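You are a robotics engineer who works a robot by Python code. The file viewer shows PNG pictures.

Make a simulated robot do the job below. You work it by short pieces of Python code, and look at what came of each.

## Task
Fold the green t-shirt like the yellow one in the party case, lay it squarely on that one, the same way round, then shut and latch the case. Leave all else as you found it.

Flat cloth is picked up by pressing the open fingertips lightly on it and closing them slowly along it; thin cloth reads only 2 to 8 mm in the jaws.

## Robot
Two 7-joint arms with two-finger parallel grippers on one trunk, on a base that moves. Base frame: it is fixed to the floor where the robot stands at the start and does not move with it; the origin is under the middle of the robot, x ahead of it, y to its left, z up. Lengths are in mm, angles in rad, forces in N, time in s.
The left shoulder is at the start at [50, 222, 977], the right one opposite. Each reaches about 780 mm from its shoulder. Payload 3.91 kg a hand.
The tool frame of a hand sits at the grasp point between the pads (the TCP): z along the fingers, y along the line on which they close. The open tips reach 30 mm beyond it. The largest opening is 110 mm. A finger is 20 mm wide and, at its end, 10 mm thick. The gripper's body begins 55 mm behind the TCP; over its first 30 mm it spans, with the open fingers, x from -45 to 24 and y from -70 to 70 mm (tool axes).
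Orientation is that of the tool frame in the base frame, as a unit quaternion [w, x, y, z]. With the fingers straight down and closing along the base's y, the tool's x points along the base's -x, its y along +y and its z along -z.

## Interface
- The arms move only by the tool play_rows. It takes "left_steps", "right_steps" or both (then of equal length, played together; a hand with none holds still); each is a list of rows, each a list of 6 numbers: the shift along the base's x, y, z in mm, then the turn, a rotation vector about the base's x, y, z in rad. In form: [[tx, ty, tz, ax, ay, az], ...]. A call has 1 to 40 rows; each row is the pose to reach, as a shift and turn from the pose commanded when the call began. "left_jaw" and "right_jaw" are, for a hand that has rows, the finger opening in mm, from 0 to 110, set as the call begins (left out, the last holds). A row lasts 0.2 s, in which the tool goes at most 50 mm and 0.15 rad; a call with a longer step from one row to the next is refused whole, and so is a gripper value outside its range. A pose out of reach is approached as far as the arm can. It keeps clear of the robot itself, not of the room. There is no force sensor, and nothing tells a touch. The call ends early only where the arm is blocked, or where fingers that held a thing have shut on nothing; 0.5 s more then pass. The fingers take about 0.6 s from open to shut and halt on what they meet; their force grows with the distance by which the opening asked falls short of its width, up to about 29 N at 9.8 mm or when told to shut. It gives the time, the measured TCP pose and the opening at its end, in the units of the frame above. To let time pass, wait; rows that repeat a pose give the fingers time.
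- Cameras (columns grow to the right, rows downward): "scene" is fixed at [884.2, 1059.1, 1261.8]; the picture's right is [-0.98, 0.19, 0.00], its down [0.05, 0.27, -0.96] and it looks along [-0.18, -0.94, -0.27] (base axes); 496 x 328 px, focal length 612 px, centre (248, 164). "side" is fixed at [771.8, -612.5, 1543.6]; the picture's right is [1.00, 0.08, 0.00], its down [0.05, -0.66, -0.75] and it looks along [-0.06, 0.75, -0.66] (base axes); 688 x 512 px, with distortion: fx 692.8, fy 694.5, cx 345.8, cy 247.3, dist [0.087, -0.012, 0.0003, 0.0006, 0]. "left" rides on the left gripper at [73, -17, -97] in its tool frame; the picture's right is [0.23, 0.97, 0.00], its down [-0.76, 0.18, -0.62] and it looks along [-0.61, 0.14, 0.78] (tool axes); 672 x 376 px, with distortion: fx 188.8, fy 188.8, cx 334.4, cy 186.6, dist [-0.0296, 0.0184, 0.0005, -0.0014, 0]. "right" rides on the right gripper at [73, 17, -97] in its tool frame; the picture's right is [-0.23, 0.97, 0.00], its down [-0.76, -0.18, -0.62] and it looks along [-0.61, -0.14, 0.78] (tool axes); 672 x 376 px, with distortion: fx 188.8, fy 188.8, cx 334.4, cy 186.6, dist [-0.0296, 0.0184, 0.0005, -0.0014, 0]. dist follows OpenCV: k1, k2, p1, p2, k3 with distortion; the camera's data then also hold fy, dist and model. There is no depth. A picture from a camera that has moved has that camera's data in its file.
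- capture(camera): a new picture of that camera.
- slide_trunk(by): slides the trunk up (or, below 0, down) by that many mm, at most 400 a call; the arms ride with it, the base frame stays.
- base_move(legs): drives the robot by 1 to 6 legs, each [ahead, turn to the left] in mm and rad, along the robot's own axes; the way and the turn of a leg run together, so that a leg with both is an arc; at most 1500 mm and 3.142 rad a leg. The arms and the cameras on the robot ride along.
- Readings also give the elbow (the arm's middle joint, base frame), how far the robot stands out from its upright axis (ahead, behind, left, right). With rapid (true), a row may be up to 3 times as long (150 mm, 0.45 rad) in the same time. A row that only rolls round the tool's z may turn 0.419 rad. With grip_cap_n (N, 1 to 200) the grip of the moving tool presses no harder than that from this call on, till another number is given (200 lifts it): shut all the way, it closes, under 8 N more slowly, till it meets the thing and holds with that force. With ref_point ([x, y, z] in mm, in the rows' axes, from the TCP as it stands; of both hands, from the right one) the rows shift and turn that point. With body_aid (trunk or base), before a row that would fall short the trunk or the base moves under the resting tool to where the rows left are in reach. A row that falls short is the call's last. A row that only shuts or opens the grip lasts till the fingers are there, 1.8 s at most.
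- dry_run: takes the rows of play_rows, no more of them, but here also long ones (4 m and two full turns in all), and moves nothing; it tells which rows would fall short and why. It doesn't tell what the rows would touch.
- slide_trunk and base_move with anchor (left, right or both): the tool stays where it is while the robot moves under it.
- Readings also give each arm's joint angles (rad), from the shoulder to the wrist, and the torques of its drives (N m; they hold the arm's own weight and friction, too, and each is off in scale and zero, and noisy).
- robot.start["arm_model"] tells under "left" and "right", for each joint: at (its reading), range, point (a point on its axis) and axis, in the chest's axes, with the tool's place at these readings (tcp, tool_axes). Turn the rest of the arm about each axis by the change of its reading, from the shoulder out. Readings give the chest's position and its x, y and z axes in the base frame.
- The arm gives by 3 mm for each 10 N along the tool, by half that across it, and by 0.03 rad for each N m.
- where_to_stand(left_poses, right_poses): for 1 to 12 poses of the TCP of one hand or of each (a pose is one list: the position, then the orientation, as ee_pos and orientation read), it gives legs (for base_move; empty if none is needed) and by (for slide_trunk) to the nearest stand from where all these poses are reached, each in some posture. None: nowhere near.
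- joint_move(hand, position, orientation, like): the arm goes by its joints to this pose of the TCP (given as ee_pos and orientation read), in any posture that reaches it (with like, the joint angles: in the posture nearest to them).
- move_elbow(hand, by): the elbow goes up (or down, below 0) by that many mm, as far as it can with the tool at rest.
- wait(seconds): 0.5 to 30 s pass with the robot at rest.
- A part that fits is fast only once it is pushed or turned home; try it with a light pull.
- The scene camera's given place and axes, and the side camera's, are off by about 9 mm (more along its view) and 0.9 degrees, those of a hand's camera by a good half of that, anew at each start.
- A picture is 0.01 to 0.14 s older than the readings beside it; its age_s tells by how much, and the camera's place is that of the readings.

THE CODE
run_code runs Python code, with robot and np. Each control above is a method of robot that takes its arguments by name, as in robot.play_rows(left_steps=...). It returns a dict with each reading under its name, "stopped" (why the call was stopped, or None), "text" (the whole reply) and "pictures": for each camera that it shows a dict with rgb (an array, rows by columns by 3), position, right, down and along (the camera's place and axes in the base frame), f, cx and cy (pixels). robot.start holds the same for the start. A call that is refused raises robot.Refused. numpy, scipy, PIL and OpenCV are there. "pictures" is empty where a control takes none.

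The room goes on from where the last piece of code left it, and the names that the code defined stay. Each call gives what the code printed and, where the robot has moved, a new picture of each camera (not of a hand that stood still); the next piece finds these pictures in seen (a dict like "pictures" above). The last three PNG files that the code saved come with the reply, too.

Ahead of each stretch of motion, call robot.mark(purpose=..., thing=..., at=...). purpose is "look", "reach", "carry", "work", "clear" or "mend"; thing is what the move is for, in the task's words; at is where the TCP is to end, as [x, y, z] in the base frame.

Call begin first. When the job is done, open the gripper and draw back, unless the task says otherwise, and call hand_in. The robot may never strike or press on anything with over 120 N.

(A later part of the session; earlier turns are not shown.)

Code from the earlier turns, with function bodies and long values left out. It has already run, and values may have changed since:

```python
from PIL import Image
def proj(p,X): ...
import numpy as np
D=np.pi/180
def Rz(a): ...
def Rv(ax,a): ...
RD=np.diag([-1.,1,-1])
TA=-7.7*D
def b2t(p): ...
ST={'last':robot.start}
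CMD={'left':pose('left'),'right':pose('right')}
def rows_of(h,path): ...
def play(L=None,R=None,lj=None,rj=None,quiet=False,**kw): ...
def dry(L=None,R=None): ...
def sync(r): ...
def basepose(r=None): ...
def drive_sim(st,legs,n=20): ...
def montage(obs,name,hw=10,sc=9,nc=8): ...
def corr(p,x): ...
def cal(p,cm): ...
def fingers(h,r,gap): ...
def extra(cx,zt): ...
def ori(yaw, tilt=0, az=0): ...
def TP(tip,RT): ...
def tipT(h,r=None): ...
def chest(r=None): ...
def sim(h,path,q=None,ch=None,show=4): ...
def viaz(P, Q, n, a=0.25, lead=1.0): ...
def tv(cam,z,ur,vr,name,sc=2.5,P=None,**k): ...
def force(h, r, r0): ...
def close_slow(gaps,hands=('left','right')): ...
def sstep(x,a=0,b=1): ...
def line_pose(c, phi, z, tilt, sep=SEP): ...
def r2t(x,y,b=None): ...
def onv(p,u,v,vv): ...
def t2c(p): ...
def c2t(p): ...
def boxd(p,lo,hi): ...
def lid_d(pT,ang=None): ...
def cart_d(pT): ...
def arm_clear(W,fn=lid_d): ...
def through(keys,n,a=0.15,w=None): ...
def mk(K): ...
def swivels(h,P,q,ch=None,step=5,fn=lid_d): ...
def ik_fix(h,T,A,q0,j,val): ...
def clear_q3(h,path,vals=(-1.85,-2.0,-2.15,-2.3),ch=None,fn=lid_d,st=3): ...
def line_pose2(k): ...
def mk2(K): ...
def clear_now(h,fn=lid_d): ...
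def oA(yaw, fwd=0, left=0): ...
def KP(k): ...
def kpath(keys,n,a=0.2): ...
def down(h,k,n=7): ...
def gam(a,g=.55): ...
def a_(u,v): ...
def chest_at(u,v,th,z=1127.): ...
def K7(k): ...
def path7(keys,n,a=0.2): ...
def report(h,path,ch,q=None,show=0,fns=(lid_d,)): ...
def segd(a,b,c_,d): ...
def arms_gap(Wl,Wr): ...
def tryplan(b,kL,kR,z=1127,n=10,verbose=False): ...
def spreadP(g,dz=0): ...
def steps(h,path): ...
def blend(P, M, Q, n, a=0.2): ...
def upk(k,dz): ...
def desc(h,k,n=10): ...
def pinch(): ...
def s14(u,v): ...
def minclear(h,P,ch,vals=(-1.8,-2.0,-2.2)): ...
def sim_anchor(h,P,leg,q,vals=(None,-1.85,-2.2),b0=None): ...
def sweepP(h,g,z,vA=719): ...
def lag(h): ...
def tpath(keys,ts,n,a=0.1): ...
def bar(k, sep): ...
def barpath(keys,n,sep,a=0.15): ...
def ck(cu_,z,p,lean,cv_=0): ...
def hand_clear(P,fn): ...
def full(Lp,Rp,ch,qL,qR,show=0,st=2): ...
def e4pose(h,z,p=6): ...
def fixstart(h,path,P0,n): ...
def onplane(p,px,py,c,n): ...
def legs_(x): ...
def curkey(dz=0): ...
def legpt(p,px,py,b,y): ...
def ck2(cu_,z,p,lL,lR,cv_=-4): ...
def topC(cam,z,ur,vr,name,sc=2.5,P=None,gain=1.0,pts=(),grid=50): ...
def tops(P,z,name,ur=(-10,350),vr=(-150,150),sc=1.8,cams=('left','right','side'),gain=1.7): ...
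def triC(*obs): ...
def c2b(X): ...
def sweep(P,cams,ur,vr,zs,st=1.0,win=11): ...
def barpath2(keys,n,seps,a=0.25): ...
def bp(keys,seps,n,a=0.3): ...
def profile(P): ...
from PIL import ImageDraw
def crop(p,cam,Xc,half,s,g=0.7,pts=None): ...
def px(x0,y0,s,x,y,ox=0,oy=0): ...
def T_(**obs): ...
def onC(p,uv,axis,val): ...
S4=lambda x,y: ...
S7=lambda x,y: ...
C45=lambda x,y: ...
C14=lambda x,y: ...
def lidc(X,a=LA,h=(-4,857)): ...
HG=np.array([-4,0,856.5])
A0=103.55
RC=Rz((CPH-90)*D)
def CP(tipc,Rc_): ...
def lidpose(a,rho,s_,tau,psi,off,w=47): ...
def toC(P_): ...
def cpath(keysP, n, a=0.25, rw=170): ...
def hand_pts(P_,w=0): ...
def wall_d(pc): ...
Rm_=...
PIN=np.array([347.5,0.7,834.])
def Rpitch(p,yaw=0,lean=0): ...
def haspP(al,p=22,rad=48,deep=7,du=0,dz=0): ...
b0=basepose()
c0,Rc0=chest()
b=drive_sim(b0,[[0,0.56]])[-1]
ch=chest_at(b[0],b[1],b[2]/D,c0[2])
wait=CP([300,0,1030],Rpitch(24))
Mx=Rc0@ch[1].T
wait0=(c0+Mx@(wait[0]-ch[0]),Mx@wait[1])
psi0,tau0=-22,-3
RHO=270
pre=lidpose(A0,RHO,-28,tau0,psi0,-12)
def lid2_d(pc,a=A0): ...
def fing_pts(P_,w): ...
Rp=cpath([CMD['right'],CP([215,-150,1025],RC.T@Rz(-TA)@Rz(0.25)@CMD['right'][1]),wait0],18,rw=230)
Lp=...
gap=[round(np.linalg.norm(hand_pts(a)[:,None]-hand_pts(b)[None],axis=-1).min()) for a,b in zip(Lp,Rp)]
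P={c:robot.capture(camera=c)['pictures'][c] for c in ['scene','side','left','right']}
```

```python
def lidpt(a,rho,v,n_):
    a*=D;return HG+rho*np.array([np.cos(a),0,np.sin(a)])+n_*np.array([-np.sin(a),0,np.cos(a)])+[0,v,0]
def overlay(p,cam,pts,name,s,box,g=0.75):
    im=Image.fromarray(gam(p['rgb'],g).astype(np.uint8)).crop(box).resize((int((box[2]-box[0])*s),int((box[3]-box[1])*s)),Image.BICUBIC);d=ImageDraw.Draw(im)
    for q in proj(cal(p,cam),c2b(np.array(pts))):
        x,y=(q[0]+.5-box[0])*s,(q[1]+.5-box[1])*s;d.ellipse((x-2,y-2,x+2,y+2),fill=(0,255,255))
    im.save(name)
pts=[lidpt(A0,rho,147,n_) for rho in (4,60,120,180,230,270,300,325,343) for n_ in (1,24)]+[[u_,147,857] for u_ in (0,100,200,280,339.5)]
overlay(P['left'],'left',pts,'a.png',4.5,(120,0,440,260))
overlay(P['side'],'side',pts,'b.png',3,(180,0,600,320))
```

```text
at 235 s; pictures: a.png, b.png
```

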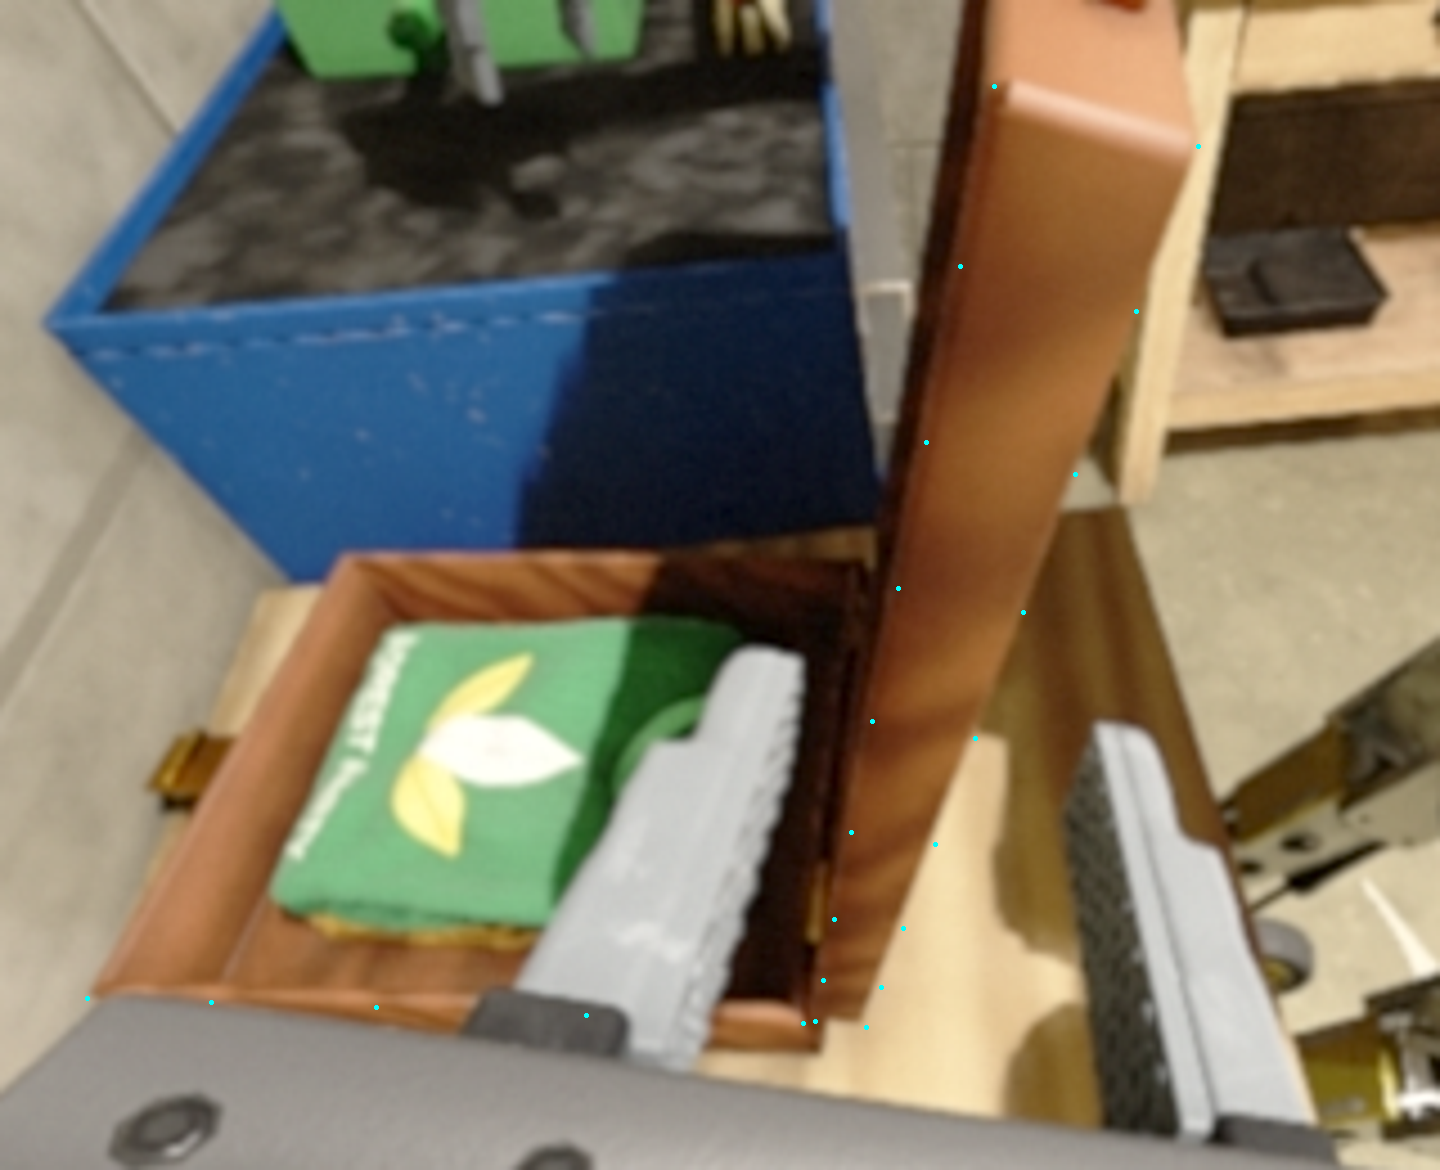

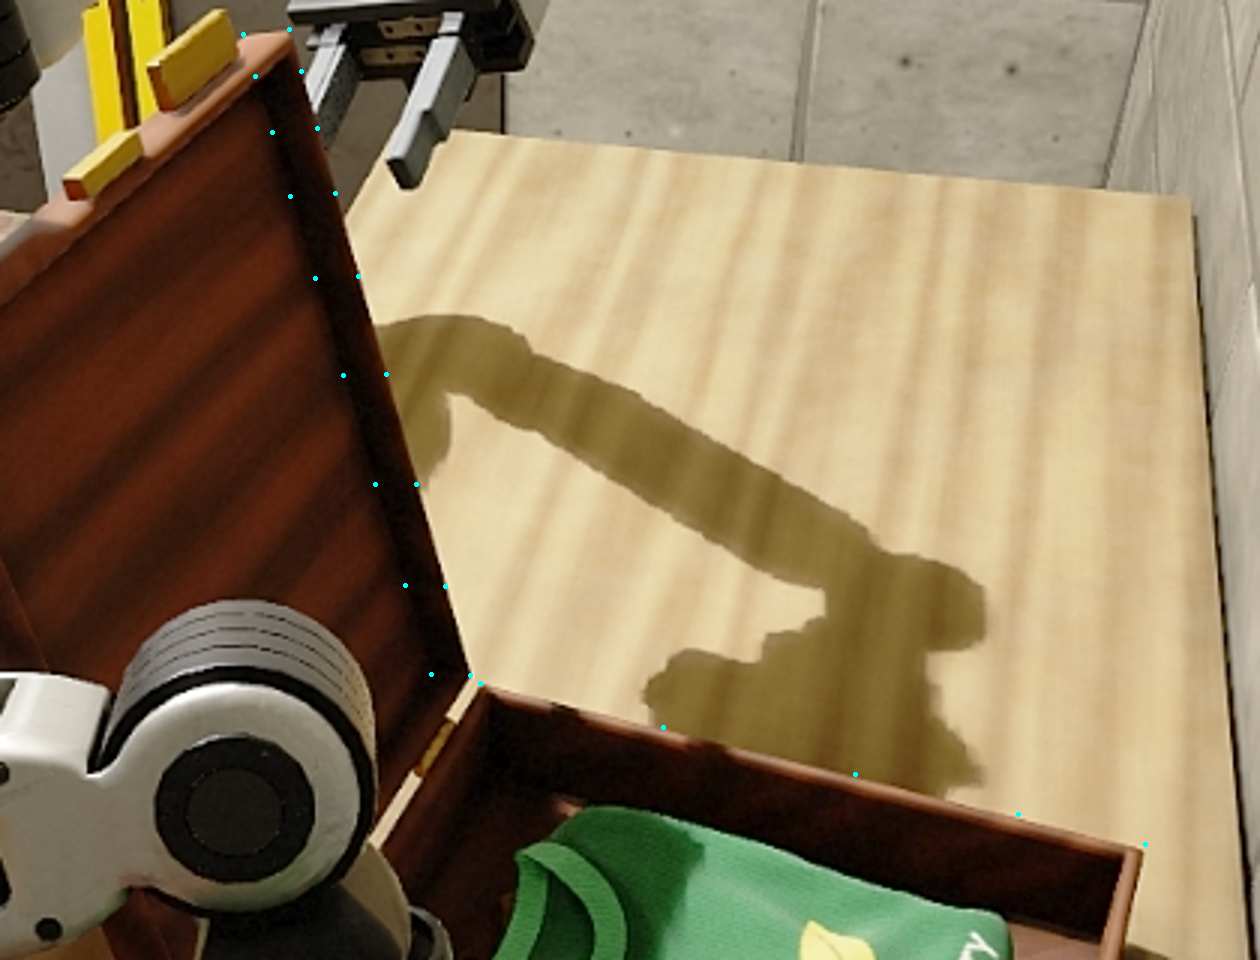

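```python
WW=[5,1,1,1,1,1]
kk=[[A0,RHO,-28,tau0,psi0,-12],[A0,RHO,0,tau0,psi0,-12],[A0-1.5,RHO,17,tau0,psi0,-12],[A0-7,RHO,19,0,psi0+1,-11],[88,RHO,19,4,-17,-8],[72,RHO,18,12,-9,-3]]
K=through(kk,12,0.25,w=WW);Lp=[lidpose(*k) for k in K];print(K.round(1));print(steps('left',Lp))
o=sim('left',Lp,show=3)
print('body to lid',[round(min(lid2_d(p,k[0]) for p in hand_pts(P_))) for P_,k in zip(Lp,K)])
d=robot.dry_run(left_steps=rows_of('left',Lp));print(d['text'])
assert 'every row' in d['text']
robot.mark(purpose='work',thing='lid of the party case',at=[float(x) for x in lidpose(6,RHO,12,42,18,0)[0]])
r0=ST['last'];r=play(Lp,None);print(np.array(r['left_ee_pos'])-CMD['left'][0])
P={c:robot.capture(camera=c)['pictures'][c] for c in ['scene','side','left']}
pts=[lidpt(72.6,rho,147,n_) for rho in (4,60,120,180,230,270,300,325,343) for n_ in (1,24)]+[[u_,147,857] for u_ in (0,100,200,280,339.5)]
overlay(P['left'],'left',pts,'a.png',4,(120,0,480,260))
overlay(P['side'],'side',pts,'b.png',3,(180,0,620,470))
```

```text
[[103.6 270.  -24.1  -3.  -22.  -12. ]
 [103.6 270.  -12.9  -3.  -22.  -12. ]
 [103.4 270.    5.6  -3.  -22.  -12. ]
 [100.7 270.   18.   -2.5 -21.9 -11.9]
 [ 96.  270.   19.    0.3 -20.8 -10.9]
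 [ 91.6 270.   19.    2.3 -18.9  -9.4]
 [ 87.3 270.   19.    4.4 -16.6  -7.8]
 [ 82.9 270.   18.9   6.5 -14.5  -6.3]
 [ 78.5 270.   18.6   8.6 -12.4  -5. ]
 [ 74.9 270.   18.3  10.5 -10.5  -3.9]
 [ 72.7 270.   18.1  11.6  -9.4  -3.2]
 [ 72.  270.   18.   12.   -9.   -3. ]]
(np.float64(21.7), np.float64(0.098))
l 0 e 0.0 0.0 q [ 1.79  1.74 -1.52  2.24 -0.43  1.12 -1.33] elb [ -33.  802. 1129.] wr [ 188.  630. 1199.]
l 3 e 0.0 0.0 q [ 1.79  1.6  -1.51  2.28 -0.47  0.98 -1.2 ] elb [   5.  795. 1138.] wr [ 195.  587. 1201.]
l 6 e 0.0 0.0 q [ 1.74  1.46 -1.55  2.09 -0.39  0.93 -1.08] elb [  46.  782. 1144.] wr [ 249.  582. 1191.]
l 9 e 0.0 0.0 q [ 1.7   1.35 -1.59  1.94 -0.32  0.86 -0.99] elb [  76.  768. 1145.] wr [ 290.  576. 1171.]
l 11 e 0.0 0.0 q [ 1.69  1.33 -1.6   1.9  -0.3   0.83 -0.96] elb [  82.  764. 1145.] wr [ 298.  574. 1165.]
body to lid [110, 101, 85, 74, 74, 75, 74, 72, 71, 70, 69, 69]
every row is in reach
t 238.2 stopped None base [293.0, 188.7, -0.339] chest [293.8, 189.8, 1134.7] out [620.0, 290.0, 570.0, 480.0]
  left tcp(T) [ 296.3  389.4 1124.4] gap 46.9 elbow(T) [  81.  764. 1148.] q [ 1.74  1.33 -1.67  1.9  -0.28  0.84 -0.98] tq [ 6.18 -1.    5.28  0.1   0.63 -0.13 -0.01]
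  right tcp(T) [ 343.2 -138.5 1057. ] gap 64.0 elbow(T) [  15. -168. 1176.] q [ 1.76  0.79 -1.54  1.35 -1.84  1.55 -2.09] tq [14.46 -0.88  5.43 -0.86 -0.35 -0.23  0.1 ]
[-0.07  0.95 -0.6 ]
at 238 s; pictures: scene, left, side, a.png, b.png
```

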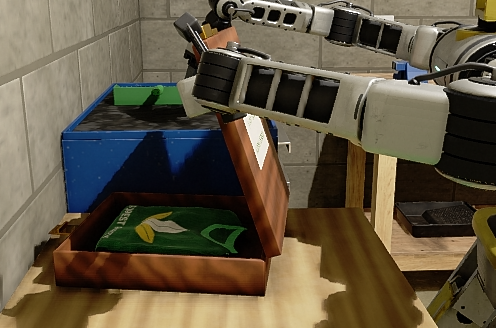

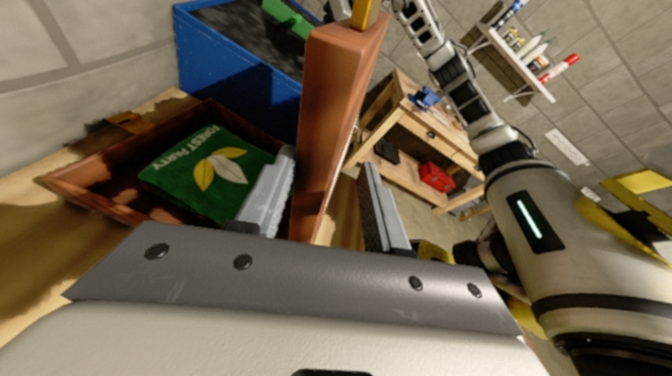

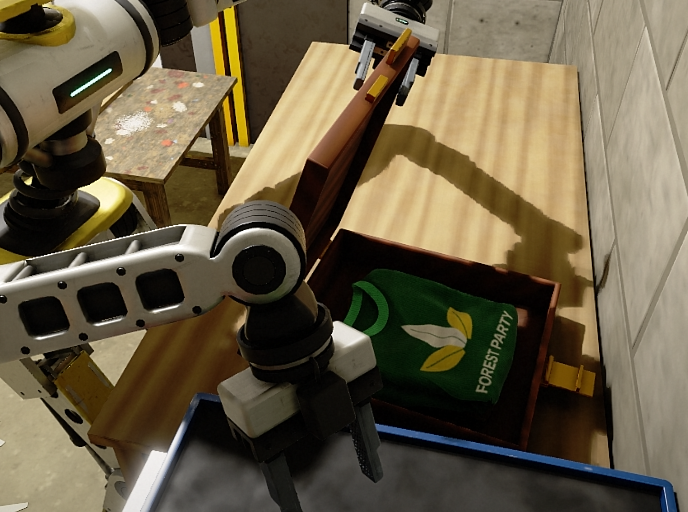

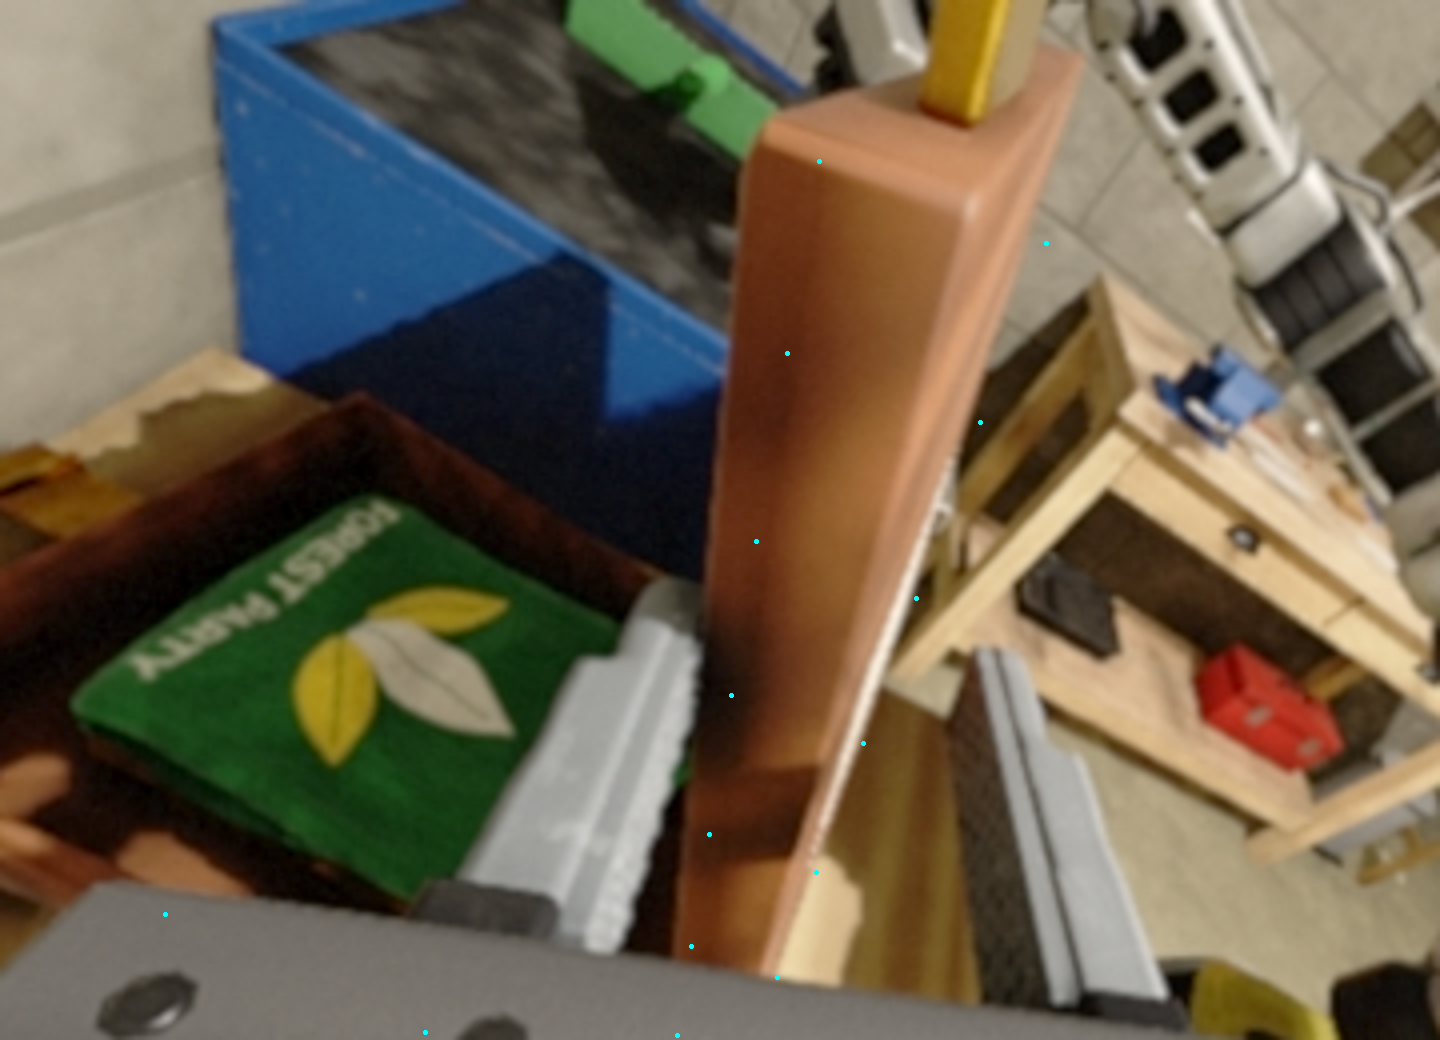

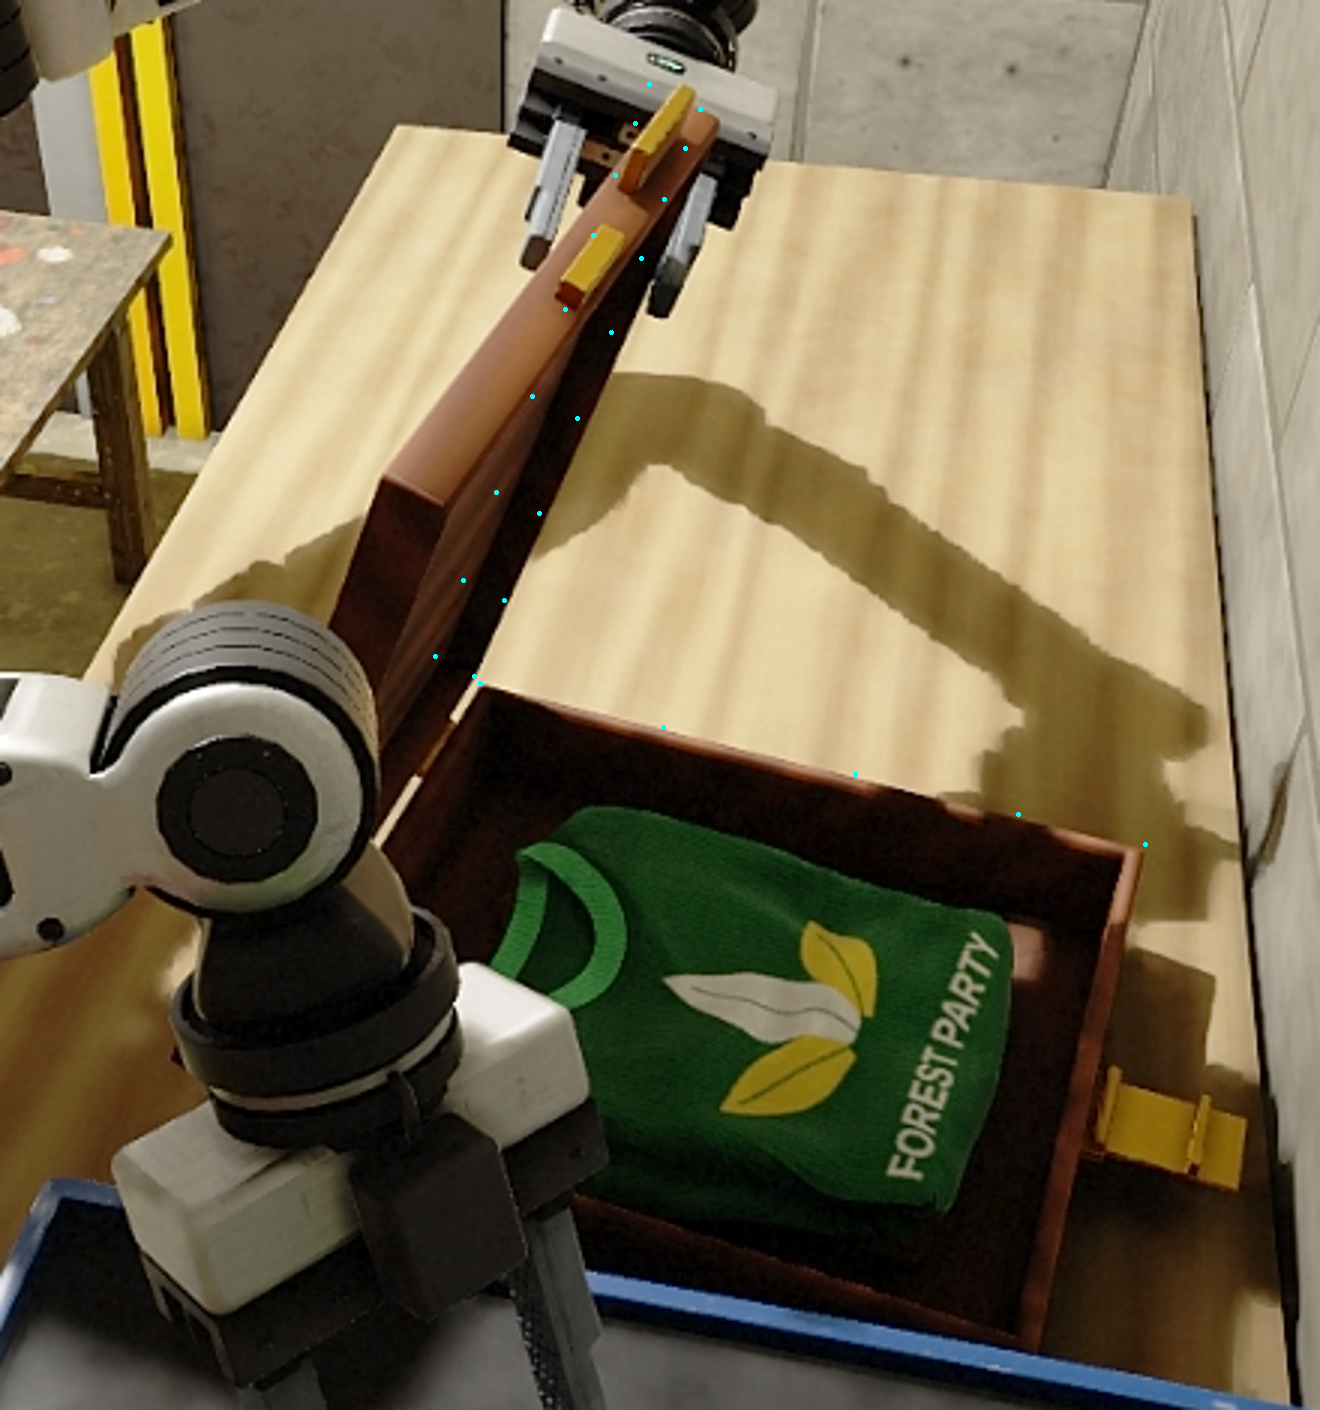

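```python
kk=[[72,RHO,18,12,-9,-3],[55,RHO,17,21,2,-1],[30,RHO,15,33,13,0],[12,RHO,14,40,16,0],[6,RHO,12,42,16,0]]
K=through(kk,16,0.2,w=WW)
K=np.r_[K[:-2],[[6,RHO,12,42,16,0],[4.6,RHO,8.6,42,16,0],[3.4,RHO,5,42,16,0],[2.4,RHO,1.8,42,16,0],[1.6,RHO,-0.8,42,16,0],[1.0,RHO,-2.6,42,16,0],[0.5,RHO,-4.5,42,16,0],[0.2,RHO,-7,42,16,0],[0.2,RHO,-12,42,16,0],[0.2,RHO,-18,42,16,0]]]
Lp=[lidpose(*k) for k in K];print(K[:,0].round(1));print(steps('left',Lp))
o=sim('left',Lp,show=5)
def case_d(pc): return boxd(pc,[0,-146,800],[339.5,147,857])
def fing_dense(P_,w):
    T,A=P_;return np.array([t2c(b2t(T+A@np.array((x,sg*(w/2+t),z),float))) for x in(-10,10) for sg in(-1,1) for z,t in [(30,t_) for t_ in (0,2,4,6,8,10)]+[(12,15),(-55,20)]])
print('finger to case',[round(min(case_d(p) for p in fing_dense(P_,47)),1) for P_ in Lp[-12:]],'wall',min(round(wall_d(p)) for P_ in Lp for p in hand_pts(P_)))
d=robot.dry_run(left_steps=rows_of('left',Lp));print(d['text'])
assert 'every row' in d['text']
r=play(Lp,None);print(np.array(r['left_ee_pos'])-CMD['left'][0])
P={c:robot.capture(camera=c)['pictures'][c] for c in ['scene','side','left','right']};PC=P
pts=[lidpt(0,rho,147,n_) for rho in (4,60,120,180,230,270,300,325,343) for n_ in (1,24)]+[lidpt(0,343,v_,n_) for v_ in (-146,-70,0,70) for n_ in (1,24)]
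overlay(P['side'],'side',pts,'b.png',3.5,(230,180,640,480))
overlay(P['scene'],'scene',pts,'c.png',5,(30,150,310,310))
```

```text
[71.2 68.8 64.8 59.7 54.5 49.4 44.3 39.1 34.  28.8 23.6 18.5 13.3  9.2  6.   4.6  3.4  2.4  1.6  1.   0.5  0.2  0.2  0.2]
(np.float64(23.8), np.float64(0.102))
l 0 e 0.0 0.0 q [ 1.74  1.32 -1.67  1.9  -0.27  0.82 -0.98] elb [  83.  763. 1148.] wr [ 300.  574. 1163.]
l 5 e 0.0 0.0 q [ 1.66  1.15 -1.75  1.71 -0.18  0.59 -0.81] elb [ 124.  735. 1143.] wr [ 345.  552. 1115.]
l 10 e 0.0 0.0 q [ 1.69  0.89 -1.99  1.43 -0.22  0.48 -0.45] elb [ 176.  679. 1152.] wr [ 398.  514. 1067.]
l 15 e 0.1 0.0 q [ 1.64  0.63 -2.16  1.05 -0.19  0.69 -0.22] elb [ 212.  612. 1142.] wr [ 449.  493. 1027.]
l 20 e 0.0 0.0 q [ 1.61  0.59 -2.17  0.94 -0.18  0.79 -0.19] elb [ 216.  602. 1134.] wr [ 462.  501. 1021.]
l 23 e 0.0 0.0 q [ 1.63  0.61 -2.17  0.93 -0.18  0.82 -0.19] elb [ 215.  606. 1138.] wr [ 464.  511. 1029.]
finger to case [np.float64(42.3), np.float64(24.5), np.float64(10.5), np.float64(6.4), np.float64(3.5), np.float64(3.1), np.float64(3.3), np.float64(3.2), np.float64(3.6), np.float64(5.3), np.float64(10.2), np.float64(16.2)] wall 59
every row is in reach
t 243.4 stopped None base [293.0, 188.7, -0.339] chest [293.7, 189.8, 1134.9] out [690.0, 290.0, 450.0, 480.0]
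  left tcp(T) [493.9 368.8 906.6] gap 46.9 elbow(T) [ 215.  607. 1138.] q [ 1.63  0.61 -2.17  0.94 -0.18  0.82 -0.19] tq [11.86 -0.19  3.58 -1.9   0.49 -0.04  0.01]
  right tcp(T) [ 343.1 -138.5 1057.1] gap 64.0 elbow(T) [  14. -168. 1177.] q [ 1.76  0.79 -1.54  1.35 -1.84  1.55 -2.09] tq [14.78 -0.8   5.64 -0.99 -0.31 -0.24  0.14]
[-0.84  0.45 -0.62]
at 243 s; pictures: scene, left, side, b.png, c.png
```

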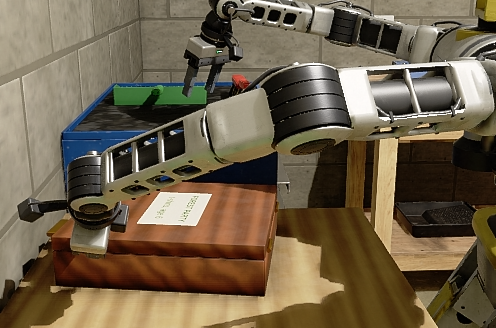

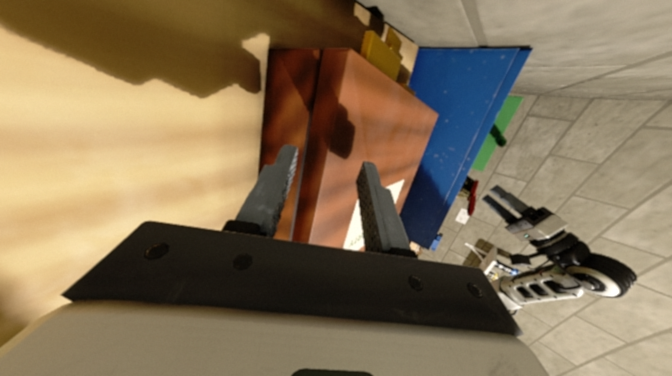

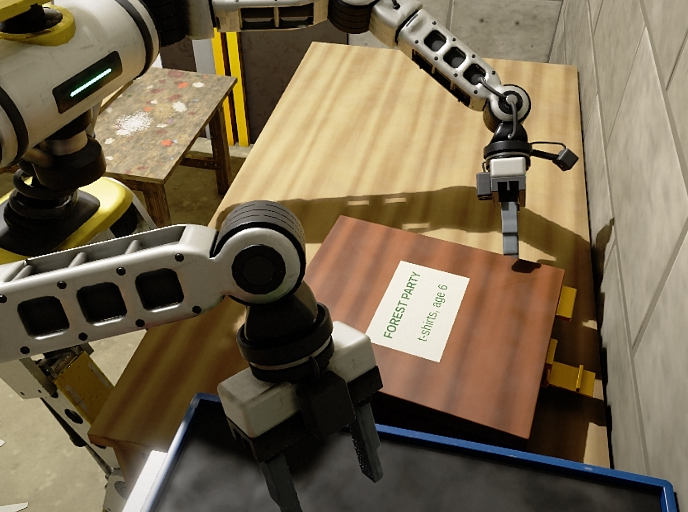

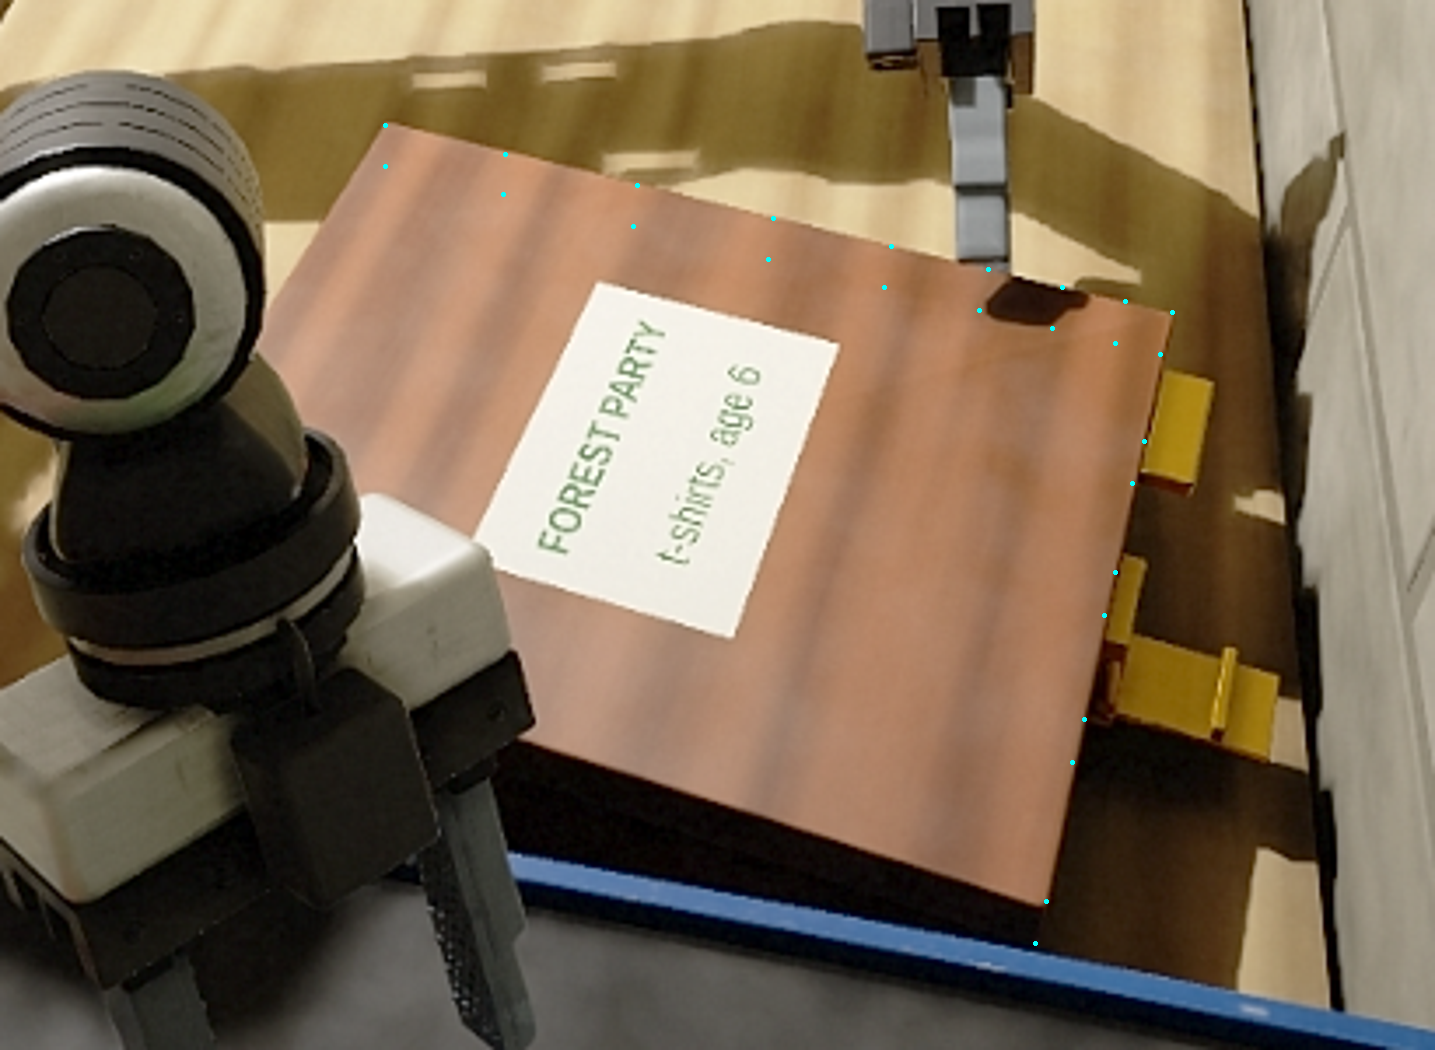

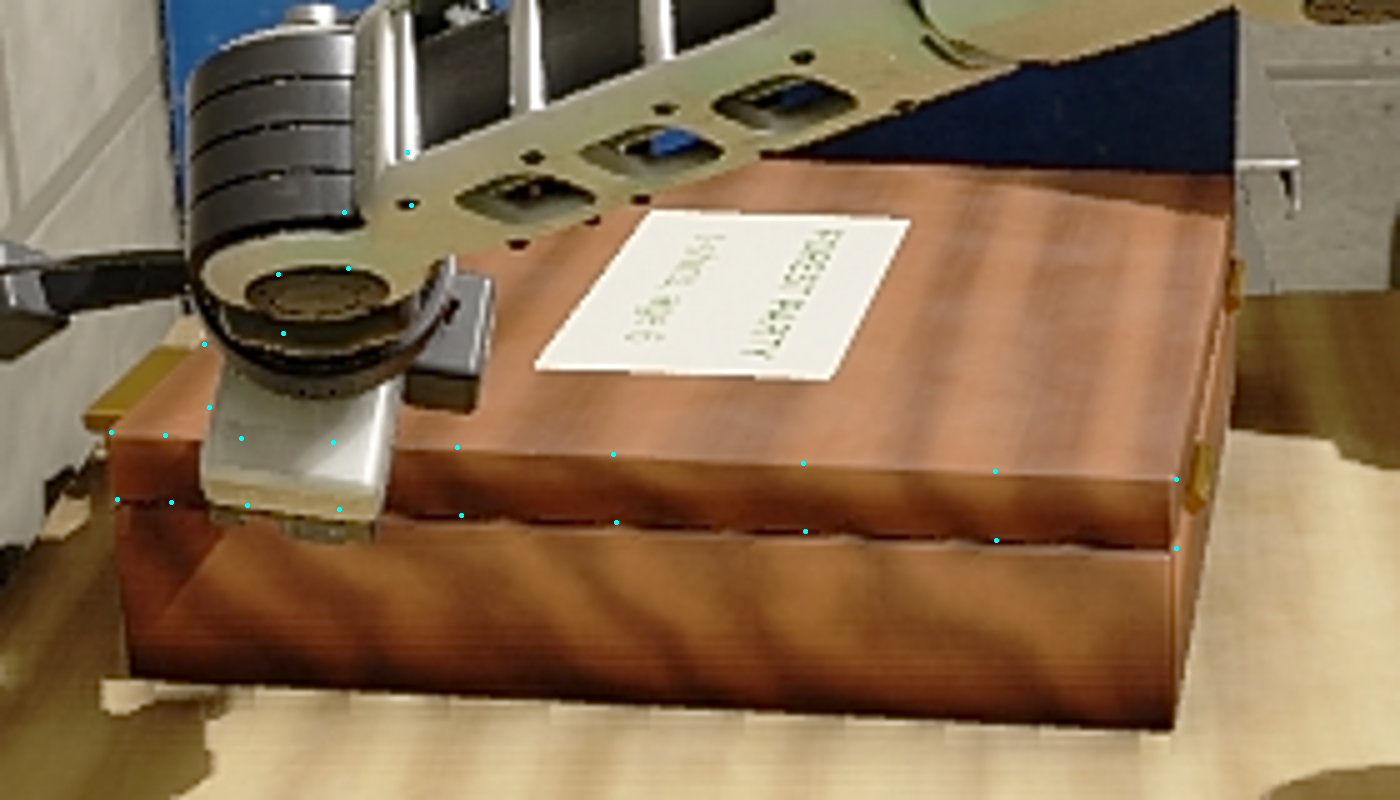

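```python
tipc,Rnow=toC(CMD['left']);print(tipc.round(),Rnow.round(2))
def Rleft(p,lean,roll):
    # fingers pitched toward +u and leaning toward -v; roll 0 = camera toward +u
    return Rv([0,-1,0],p*D)@Rv([-1,0,0],lean*D)@Rz(roll*D)@Rz(np.pi)@RD
print(Rleft(15,20,0).round(2))
b0=basepose();c0,Rc0=chest();TURN=0.56
for cu_,cv_,p,lean,roll in ((150,45,15,20,30),(150,45,22,25,30),(120,40,15,22,40),(170,55,25,25,30)):
    Rl=Rleft(p,lean,roll);hov=CP([cu_,cv_,900],Rl)
    Lp=cpath([CMD['left'],CP([262,160,925],Rleft(15,42,5)),CP([205,100,930],Rleft(p,30,18)),hov],9)
    o=sim('left',Lp,show=0);q=o[-1][0];Q=[q]
    for b in drive_sim(b0,[[0,TURN+0.04]],8):
        ch=chest_at(b[0],b[1],b[2]/D,c0[2]);oo=sim('left',[hov],q=q,ch=ch,show=0);q=oo[0][0];Q.append(q)
    b=drive_sim(b0,[[0,TURN]])[-1];ch=chest_at(b[0],b[1],b[2]/D,c0[2])
    oo=sim('left',[CP([cu_,cv_,878],Rl)],q=q,ch=ch,show=0)
    R2=cpath([wait,CP([372,0,925],Rpitch(24)),haspP(0,24)],10)+[haspP(a_,24) for a_ in (20,40,60,80,90,110)]
    o2=sim('right',R2,ch=ch,show=0)
    print((cu_,cv_,p,lean,roll),steps('left',Lp),'q before',Q[0],'after',oo[0][0],'arms',min(round(arms_gap(oo[0][1],W)) for q,W in o2),'hands',min(round(np.linalg.norm(hand_pts(hov)[:,None]-hand_pts(P_)[None],axis=-1).min()) for P_ in R2))
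print([q[3].round(2) for q,W in o2],o2[9][0],o2[-1][0])
```

```text
[266. 145. 888.] [[ 0.96 -0.    0.28]
 [ 0.2  -0.67 -0.71]
 [ 0.19  0.74 -0.64]]
[[ 0.97 -0.09  0.24]
 [-0.   -0.94 -0.34]
 [ 0.26  0.33 -0.91]]
(150, 45, 15, 20, 30) (np.float64(40.5), np.float64(0.132)) q before [ 2.13  0.33 -2.53  1.65 -0.87  0.45  1.28] after [ 1.61 -0.3  -1.93  0.82 -1.09  0.94  0.96] arms 80 hands 30
(150, 45, 22, 25, 30) (np.float64(41.6), np.float64(0.12)) q before [ 2.12  0.42 -2.53  1.76 -1.18  0.29  1.48] after [ 1.66 -0.2  -2.02  1.02 -1.    0.69  0.93] arms 103 hands 38
(120, 40, 15, 22, 40) (np.float64(43.7), np.float64(0.147)) q before [ 2.17  0.38 -2.53  1.79 -1.    0.39  1.6 ] after [ 1.75 -0.24 -2.1   1.07 -0.89  0.75  1.17] arms 105 hands 39
(170, 55, 25, 25, 30) (np.float64(39.5), np.float64(0.117)) q before [ 2.1   0.44 -2.52  1.72 -1.24  0.27  1.47] after [ 1.62 -0.21 -1.99  0.94 -1.03  0.68  0.86] arms 101 hands 35
[np.float64(1.34), np.float64(1.28), np.float64(1.18), np.float64(1.08), np.float64(0.98), np.float64(0.89), np.float64(0.78), np.float64(0.66), np.float64(0.58), np.float64(0.55), np.float64(0.62), np.float64(0.74), np.float64(0.87), np.float64(1.0), np.float64(1.07), np.float64(1.18)] [ 1.38  0.46 -1.58  0.55 -1.85  1.04 -2.44] [ 1.48  0.73 -1.63  1.18 -1.95  1.21 -2.09]
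at 243 s; pictures: none, as the robot has not moved
```

```python
LS=(135,55);Rl=Rleft(20,27,40);hov=CP([*LS,900],Rl)
Lp=cpath([CMD['left'],CP([262,162,922],Rleft(15,44,5)),CP([200,108,928],Rleft(19,33,22)),hov],10)
print(steps('left',Lp),[round(min(boxd(p,[0,-146,800],[339.5,147,880.5]) for p in np.r_[fing_pts(P_,47),fing_pts(P_,0),hand_pts(P_)])) for P_ in Lp])
o=sim('left',Lp,show=3)
d=robot.dry_run(left_steps=rows_of('left',Lp));print(d['text'])
assert 'every row' in d['text']
robot.mark(purpose='reach',thing='lid of the party case',at=[float(x) for x in hov[0]])
r=play(Lp,None,lj=0)
robot.mark(purpose='reach',thing='latch of the party case',at=[float(x) for x in wait[0]])
r=robot.base_move(legs=[[0,TURN]],anchor='left');sync(r);print(r['stopped'])
u,v,th=basepose();print(u,v,th/D,toC(CMD['left'])[0],toC(CMD['right'])[0],toC(CMD['right'])[1].round(2))
```

```text
(np.float64(37.5), np.float64(0.133)) [8, 28, 39, 31, 25, 26, 21, 11, 4, 1]
l 0 e 0.0 0.0 q [ 1.64  0.61 -2.17  0.91 -0.19  0.87 -0.2 ] elb [ 215.  605. 1141.] wr [ 469.  514. 1037.]
l 3 e 0.0 0.0 q [ 1.85  0.62 -2.31  1.11 -0.31  0.83  0.  ] elb [ 207.  611. 1191.] wr [ 451.  494. 1091.]
l 6 e 0.1 0.0 q [ 2.1   0.58 -2.48  1.65 -0.73  0.43  0.9 ] elb [ 189.  608. 1249.] wr [ 351.  420. 1101.]
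l 9 e 0.0 0.0 q [ 2.13  0.48 -2.54  1.81 -1.08  0.29  1.53] elb [ 191.  582. 1264.] wr [ 306.  388. 1084.]
every row is in reach
t 246.4 stopped None base [293.0, 188.7, -0.339] chest [293.8, 189.7, 1134.8] out [620.0, 290.0, 440.0, 480.0]
  left tcp(T) [350.1 293.9 924.4] gap 0.0 elbow(T) [ 195.  603. 1241.] q [ 2.05  0.57 -2.4   1.8  -1.28  0.4   1.65] tq [ 9.23 -0.64  4.42 -2.16  0.11 -0.33 -0.04]
  right tcp(T) [ 343.2 -138.6 1057.1] gap 64.0 elbow(T) [  14. -168. 1177.] q [ 1.76  0.79 -1.54  1.35 -1.84  1.55 -2.09] tq [14.7  -1.27  5.11 -1.14 -0.34 -0.25  0.17]
t 251.8 stopped None base [293.5, 189.2, 0.218] chest [293.7, 189.7, 1134.8] out [620.0, 290.0, 290.0, 480.0]
  left tcp(T) [349.9 296.4 924.2] gap 0.0 elbow(T) [ 101.  578. 1160.] q [ 1.68 -0.11 -1.94  1.11 -1.03  0.75  1.13] tq [10.81  0.06  4.17 -1.76  0.14 -0.4   0.02]
  right tcp(T) [ 498.2  199.8 1056.7] gap 64.0 elbow(T) [ 236.   -1. 1176.] q [ 1.75  0.79 -1.54  1.35 -1.84  1.55 -2.09] tq [14.91 -0.44  4.93 -1.06 -0.34 -0.19  0.12]
None
-161.91389358032 298.19453560664186 20.190479933851947 [135.22  58.22 899.03] [ 300.      0.   1029.26] [[-0.91 -0.    0.4 ]
 [-0.    1.   -0.  ]
 [-0.4  -0.   -0.91]]
at 252 s; pictures: scene, right, left, side
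```

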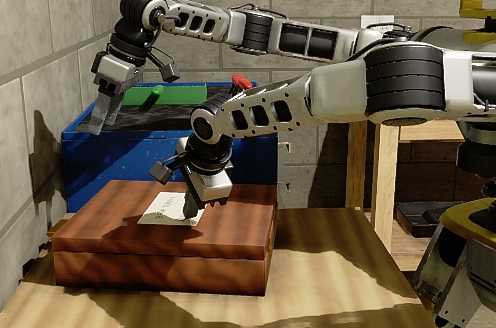

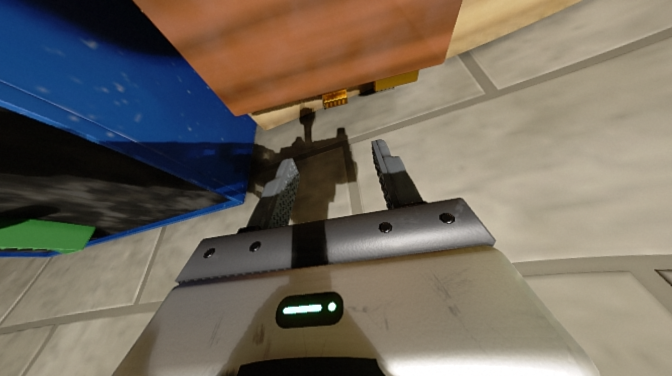

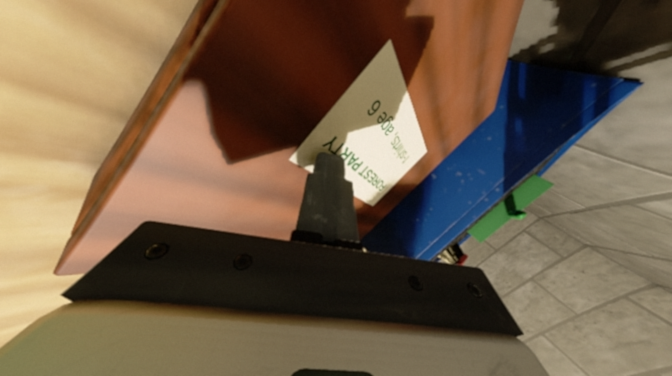

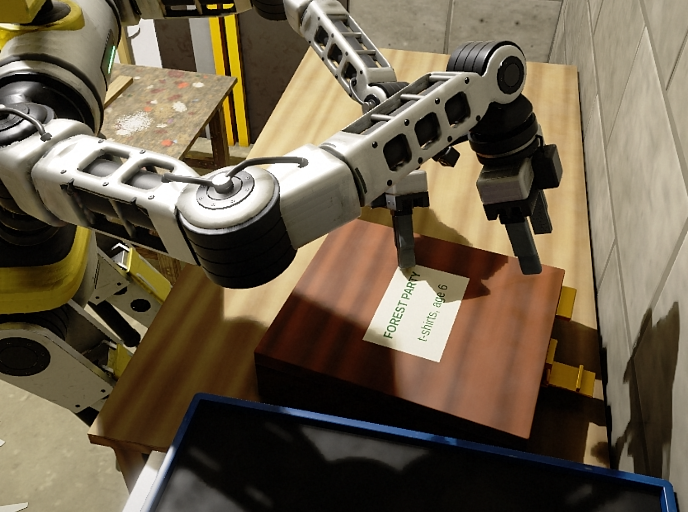

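```python
HP=24;DEEP=8;RAD=48
goal=haspP(0,HP,RAD,DEEP);gt,gR=toC(goal);print(gt)
Rp=cpath([CMD['right'],CP(gt-130*gR[:,2]+[0,0,0],Rpitch(HP)),CP(gt-50*gR[:,2],Rpitch(HP)),goal],11,a=0.3)
Lp=cpath([CMD['left'],CP([*LS,885],Rl)],11,a=0.3)
print(steps('right',Rp),'wall',[round(min(wall_d(p) for p in np.r_[hand_pts(P_),fing_pts(P_,64)])) for P_ in Rp])
print('lid',[round(min(boxd(p,[0,-146,800],[339.5,147,880.5]) for p in np.r_[hand_pts(P_),fing_pts(P_,64)])) for P_ in Rp])
print('hands',[round(np.linalg.norm(hand_pts(a)[:,None]-hand_pts(b)[None],axis=-1).min()) for a,b in zip(Lp,Rp)])
full(Lp,Rp,chest(),None,None)
d=dry(Lp,Rp)
assert 'every row' in d['text']
robot.mark(purpose='reach',thing='latch of the party case',at=[float(x) for x in goal[0]])
r0=ST['last'];r=play(Lp,Rp);print(lag('left'),np.array(r['right_ee_pos'])-CMD['right'][0],t2c(tipT('right')))
P={c:robot.capture(camera=c)['pictures'][c] for c in ['scene','side','left','right']}
X=[375,0,850]
Image.fromarray(np.hstack([crop(P['side'],'side',X,70,5.5,0.6),crop(P['scene'],'scene',X,55,7,0.6)])).save('a.png')
```

```text
[398.75   0.7  824.19]
(np.float64(29.5), np.float64(0.002)) wall [109, 102, 92, 78, 65, 53, 41, 30, 21, 15, 13]
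lid [141, 129, 109, 83, 57, 32, 22, 22, 21, 14, 10]
hands [69, 66, 65, 55, 56, 55, 62, 79, 95, 106, 109]
 L lid [33, 33, 32, 31, 30, 30]
 R lid [3, 1, -4, -13, -30, -40]
 R cart 98 hands lid 47 gap 131
  q [ 1.65 -0.12 -1.95  1.1  -1.05  0.73  1.11] [ 1.68 -0.11 -1.94  1.11 -1.04  0.75  1.13]
  q [ 1.38  0.46 -1.6   0.55 -1.9   1.04 -2.44] [ 1.75  0.79 -1.54  1.35 -1.85  1.55 -2.09]
dry: every row is in reach
t 255.2 stopped None base [293.5, 189.2, 0.218] chest [292.8, 190.1, 1134.9] out [710.0, 290.0, 290.0, 420.0]
  left tcp(T) [349.6 294.9 916.1] gap 0.0 elbow(T) [ 102.  577. 1153.] q [ 1.66 -0.12 -1.94  1.1  -1.04  0.74  1.11] tq [ 7.34 -0.88  1.44 -0.72 -0.09 -0.02  0.  ]
  right tcp(T) [596.1 184.  852.3] gap 64.0 elbow(T) [ 255.   98. 1081.] q [ 1.37  0.45 -1.56  0.52 -1.85  1.04 -2.47] tq [17.15  0.48  2.77 -0.58 -0.11 -0.36  0.08]
5.981832324442735 [ 0.31 -0.61  0.7 ] [399.15   0.13 824.86]
at 255 s; pictures: scene, right, left, side, a.png
```

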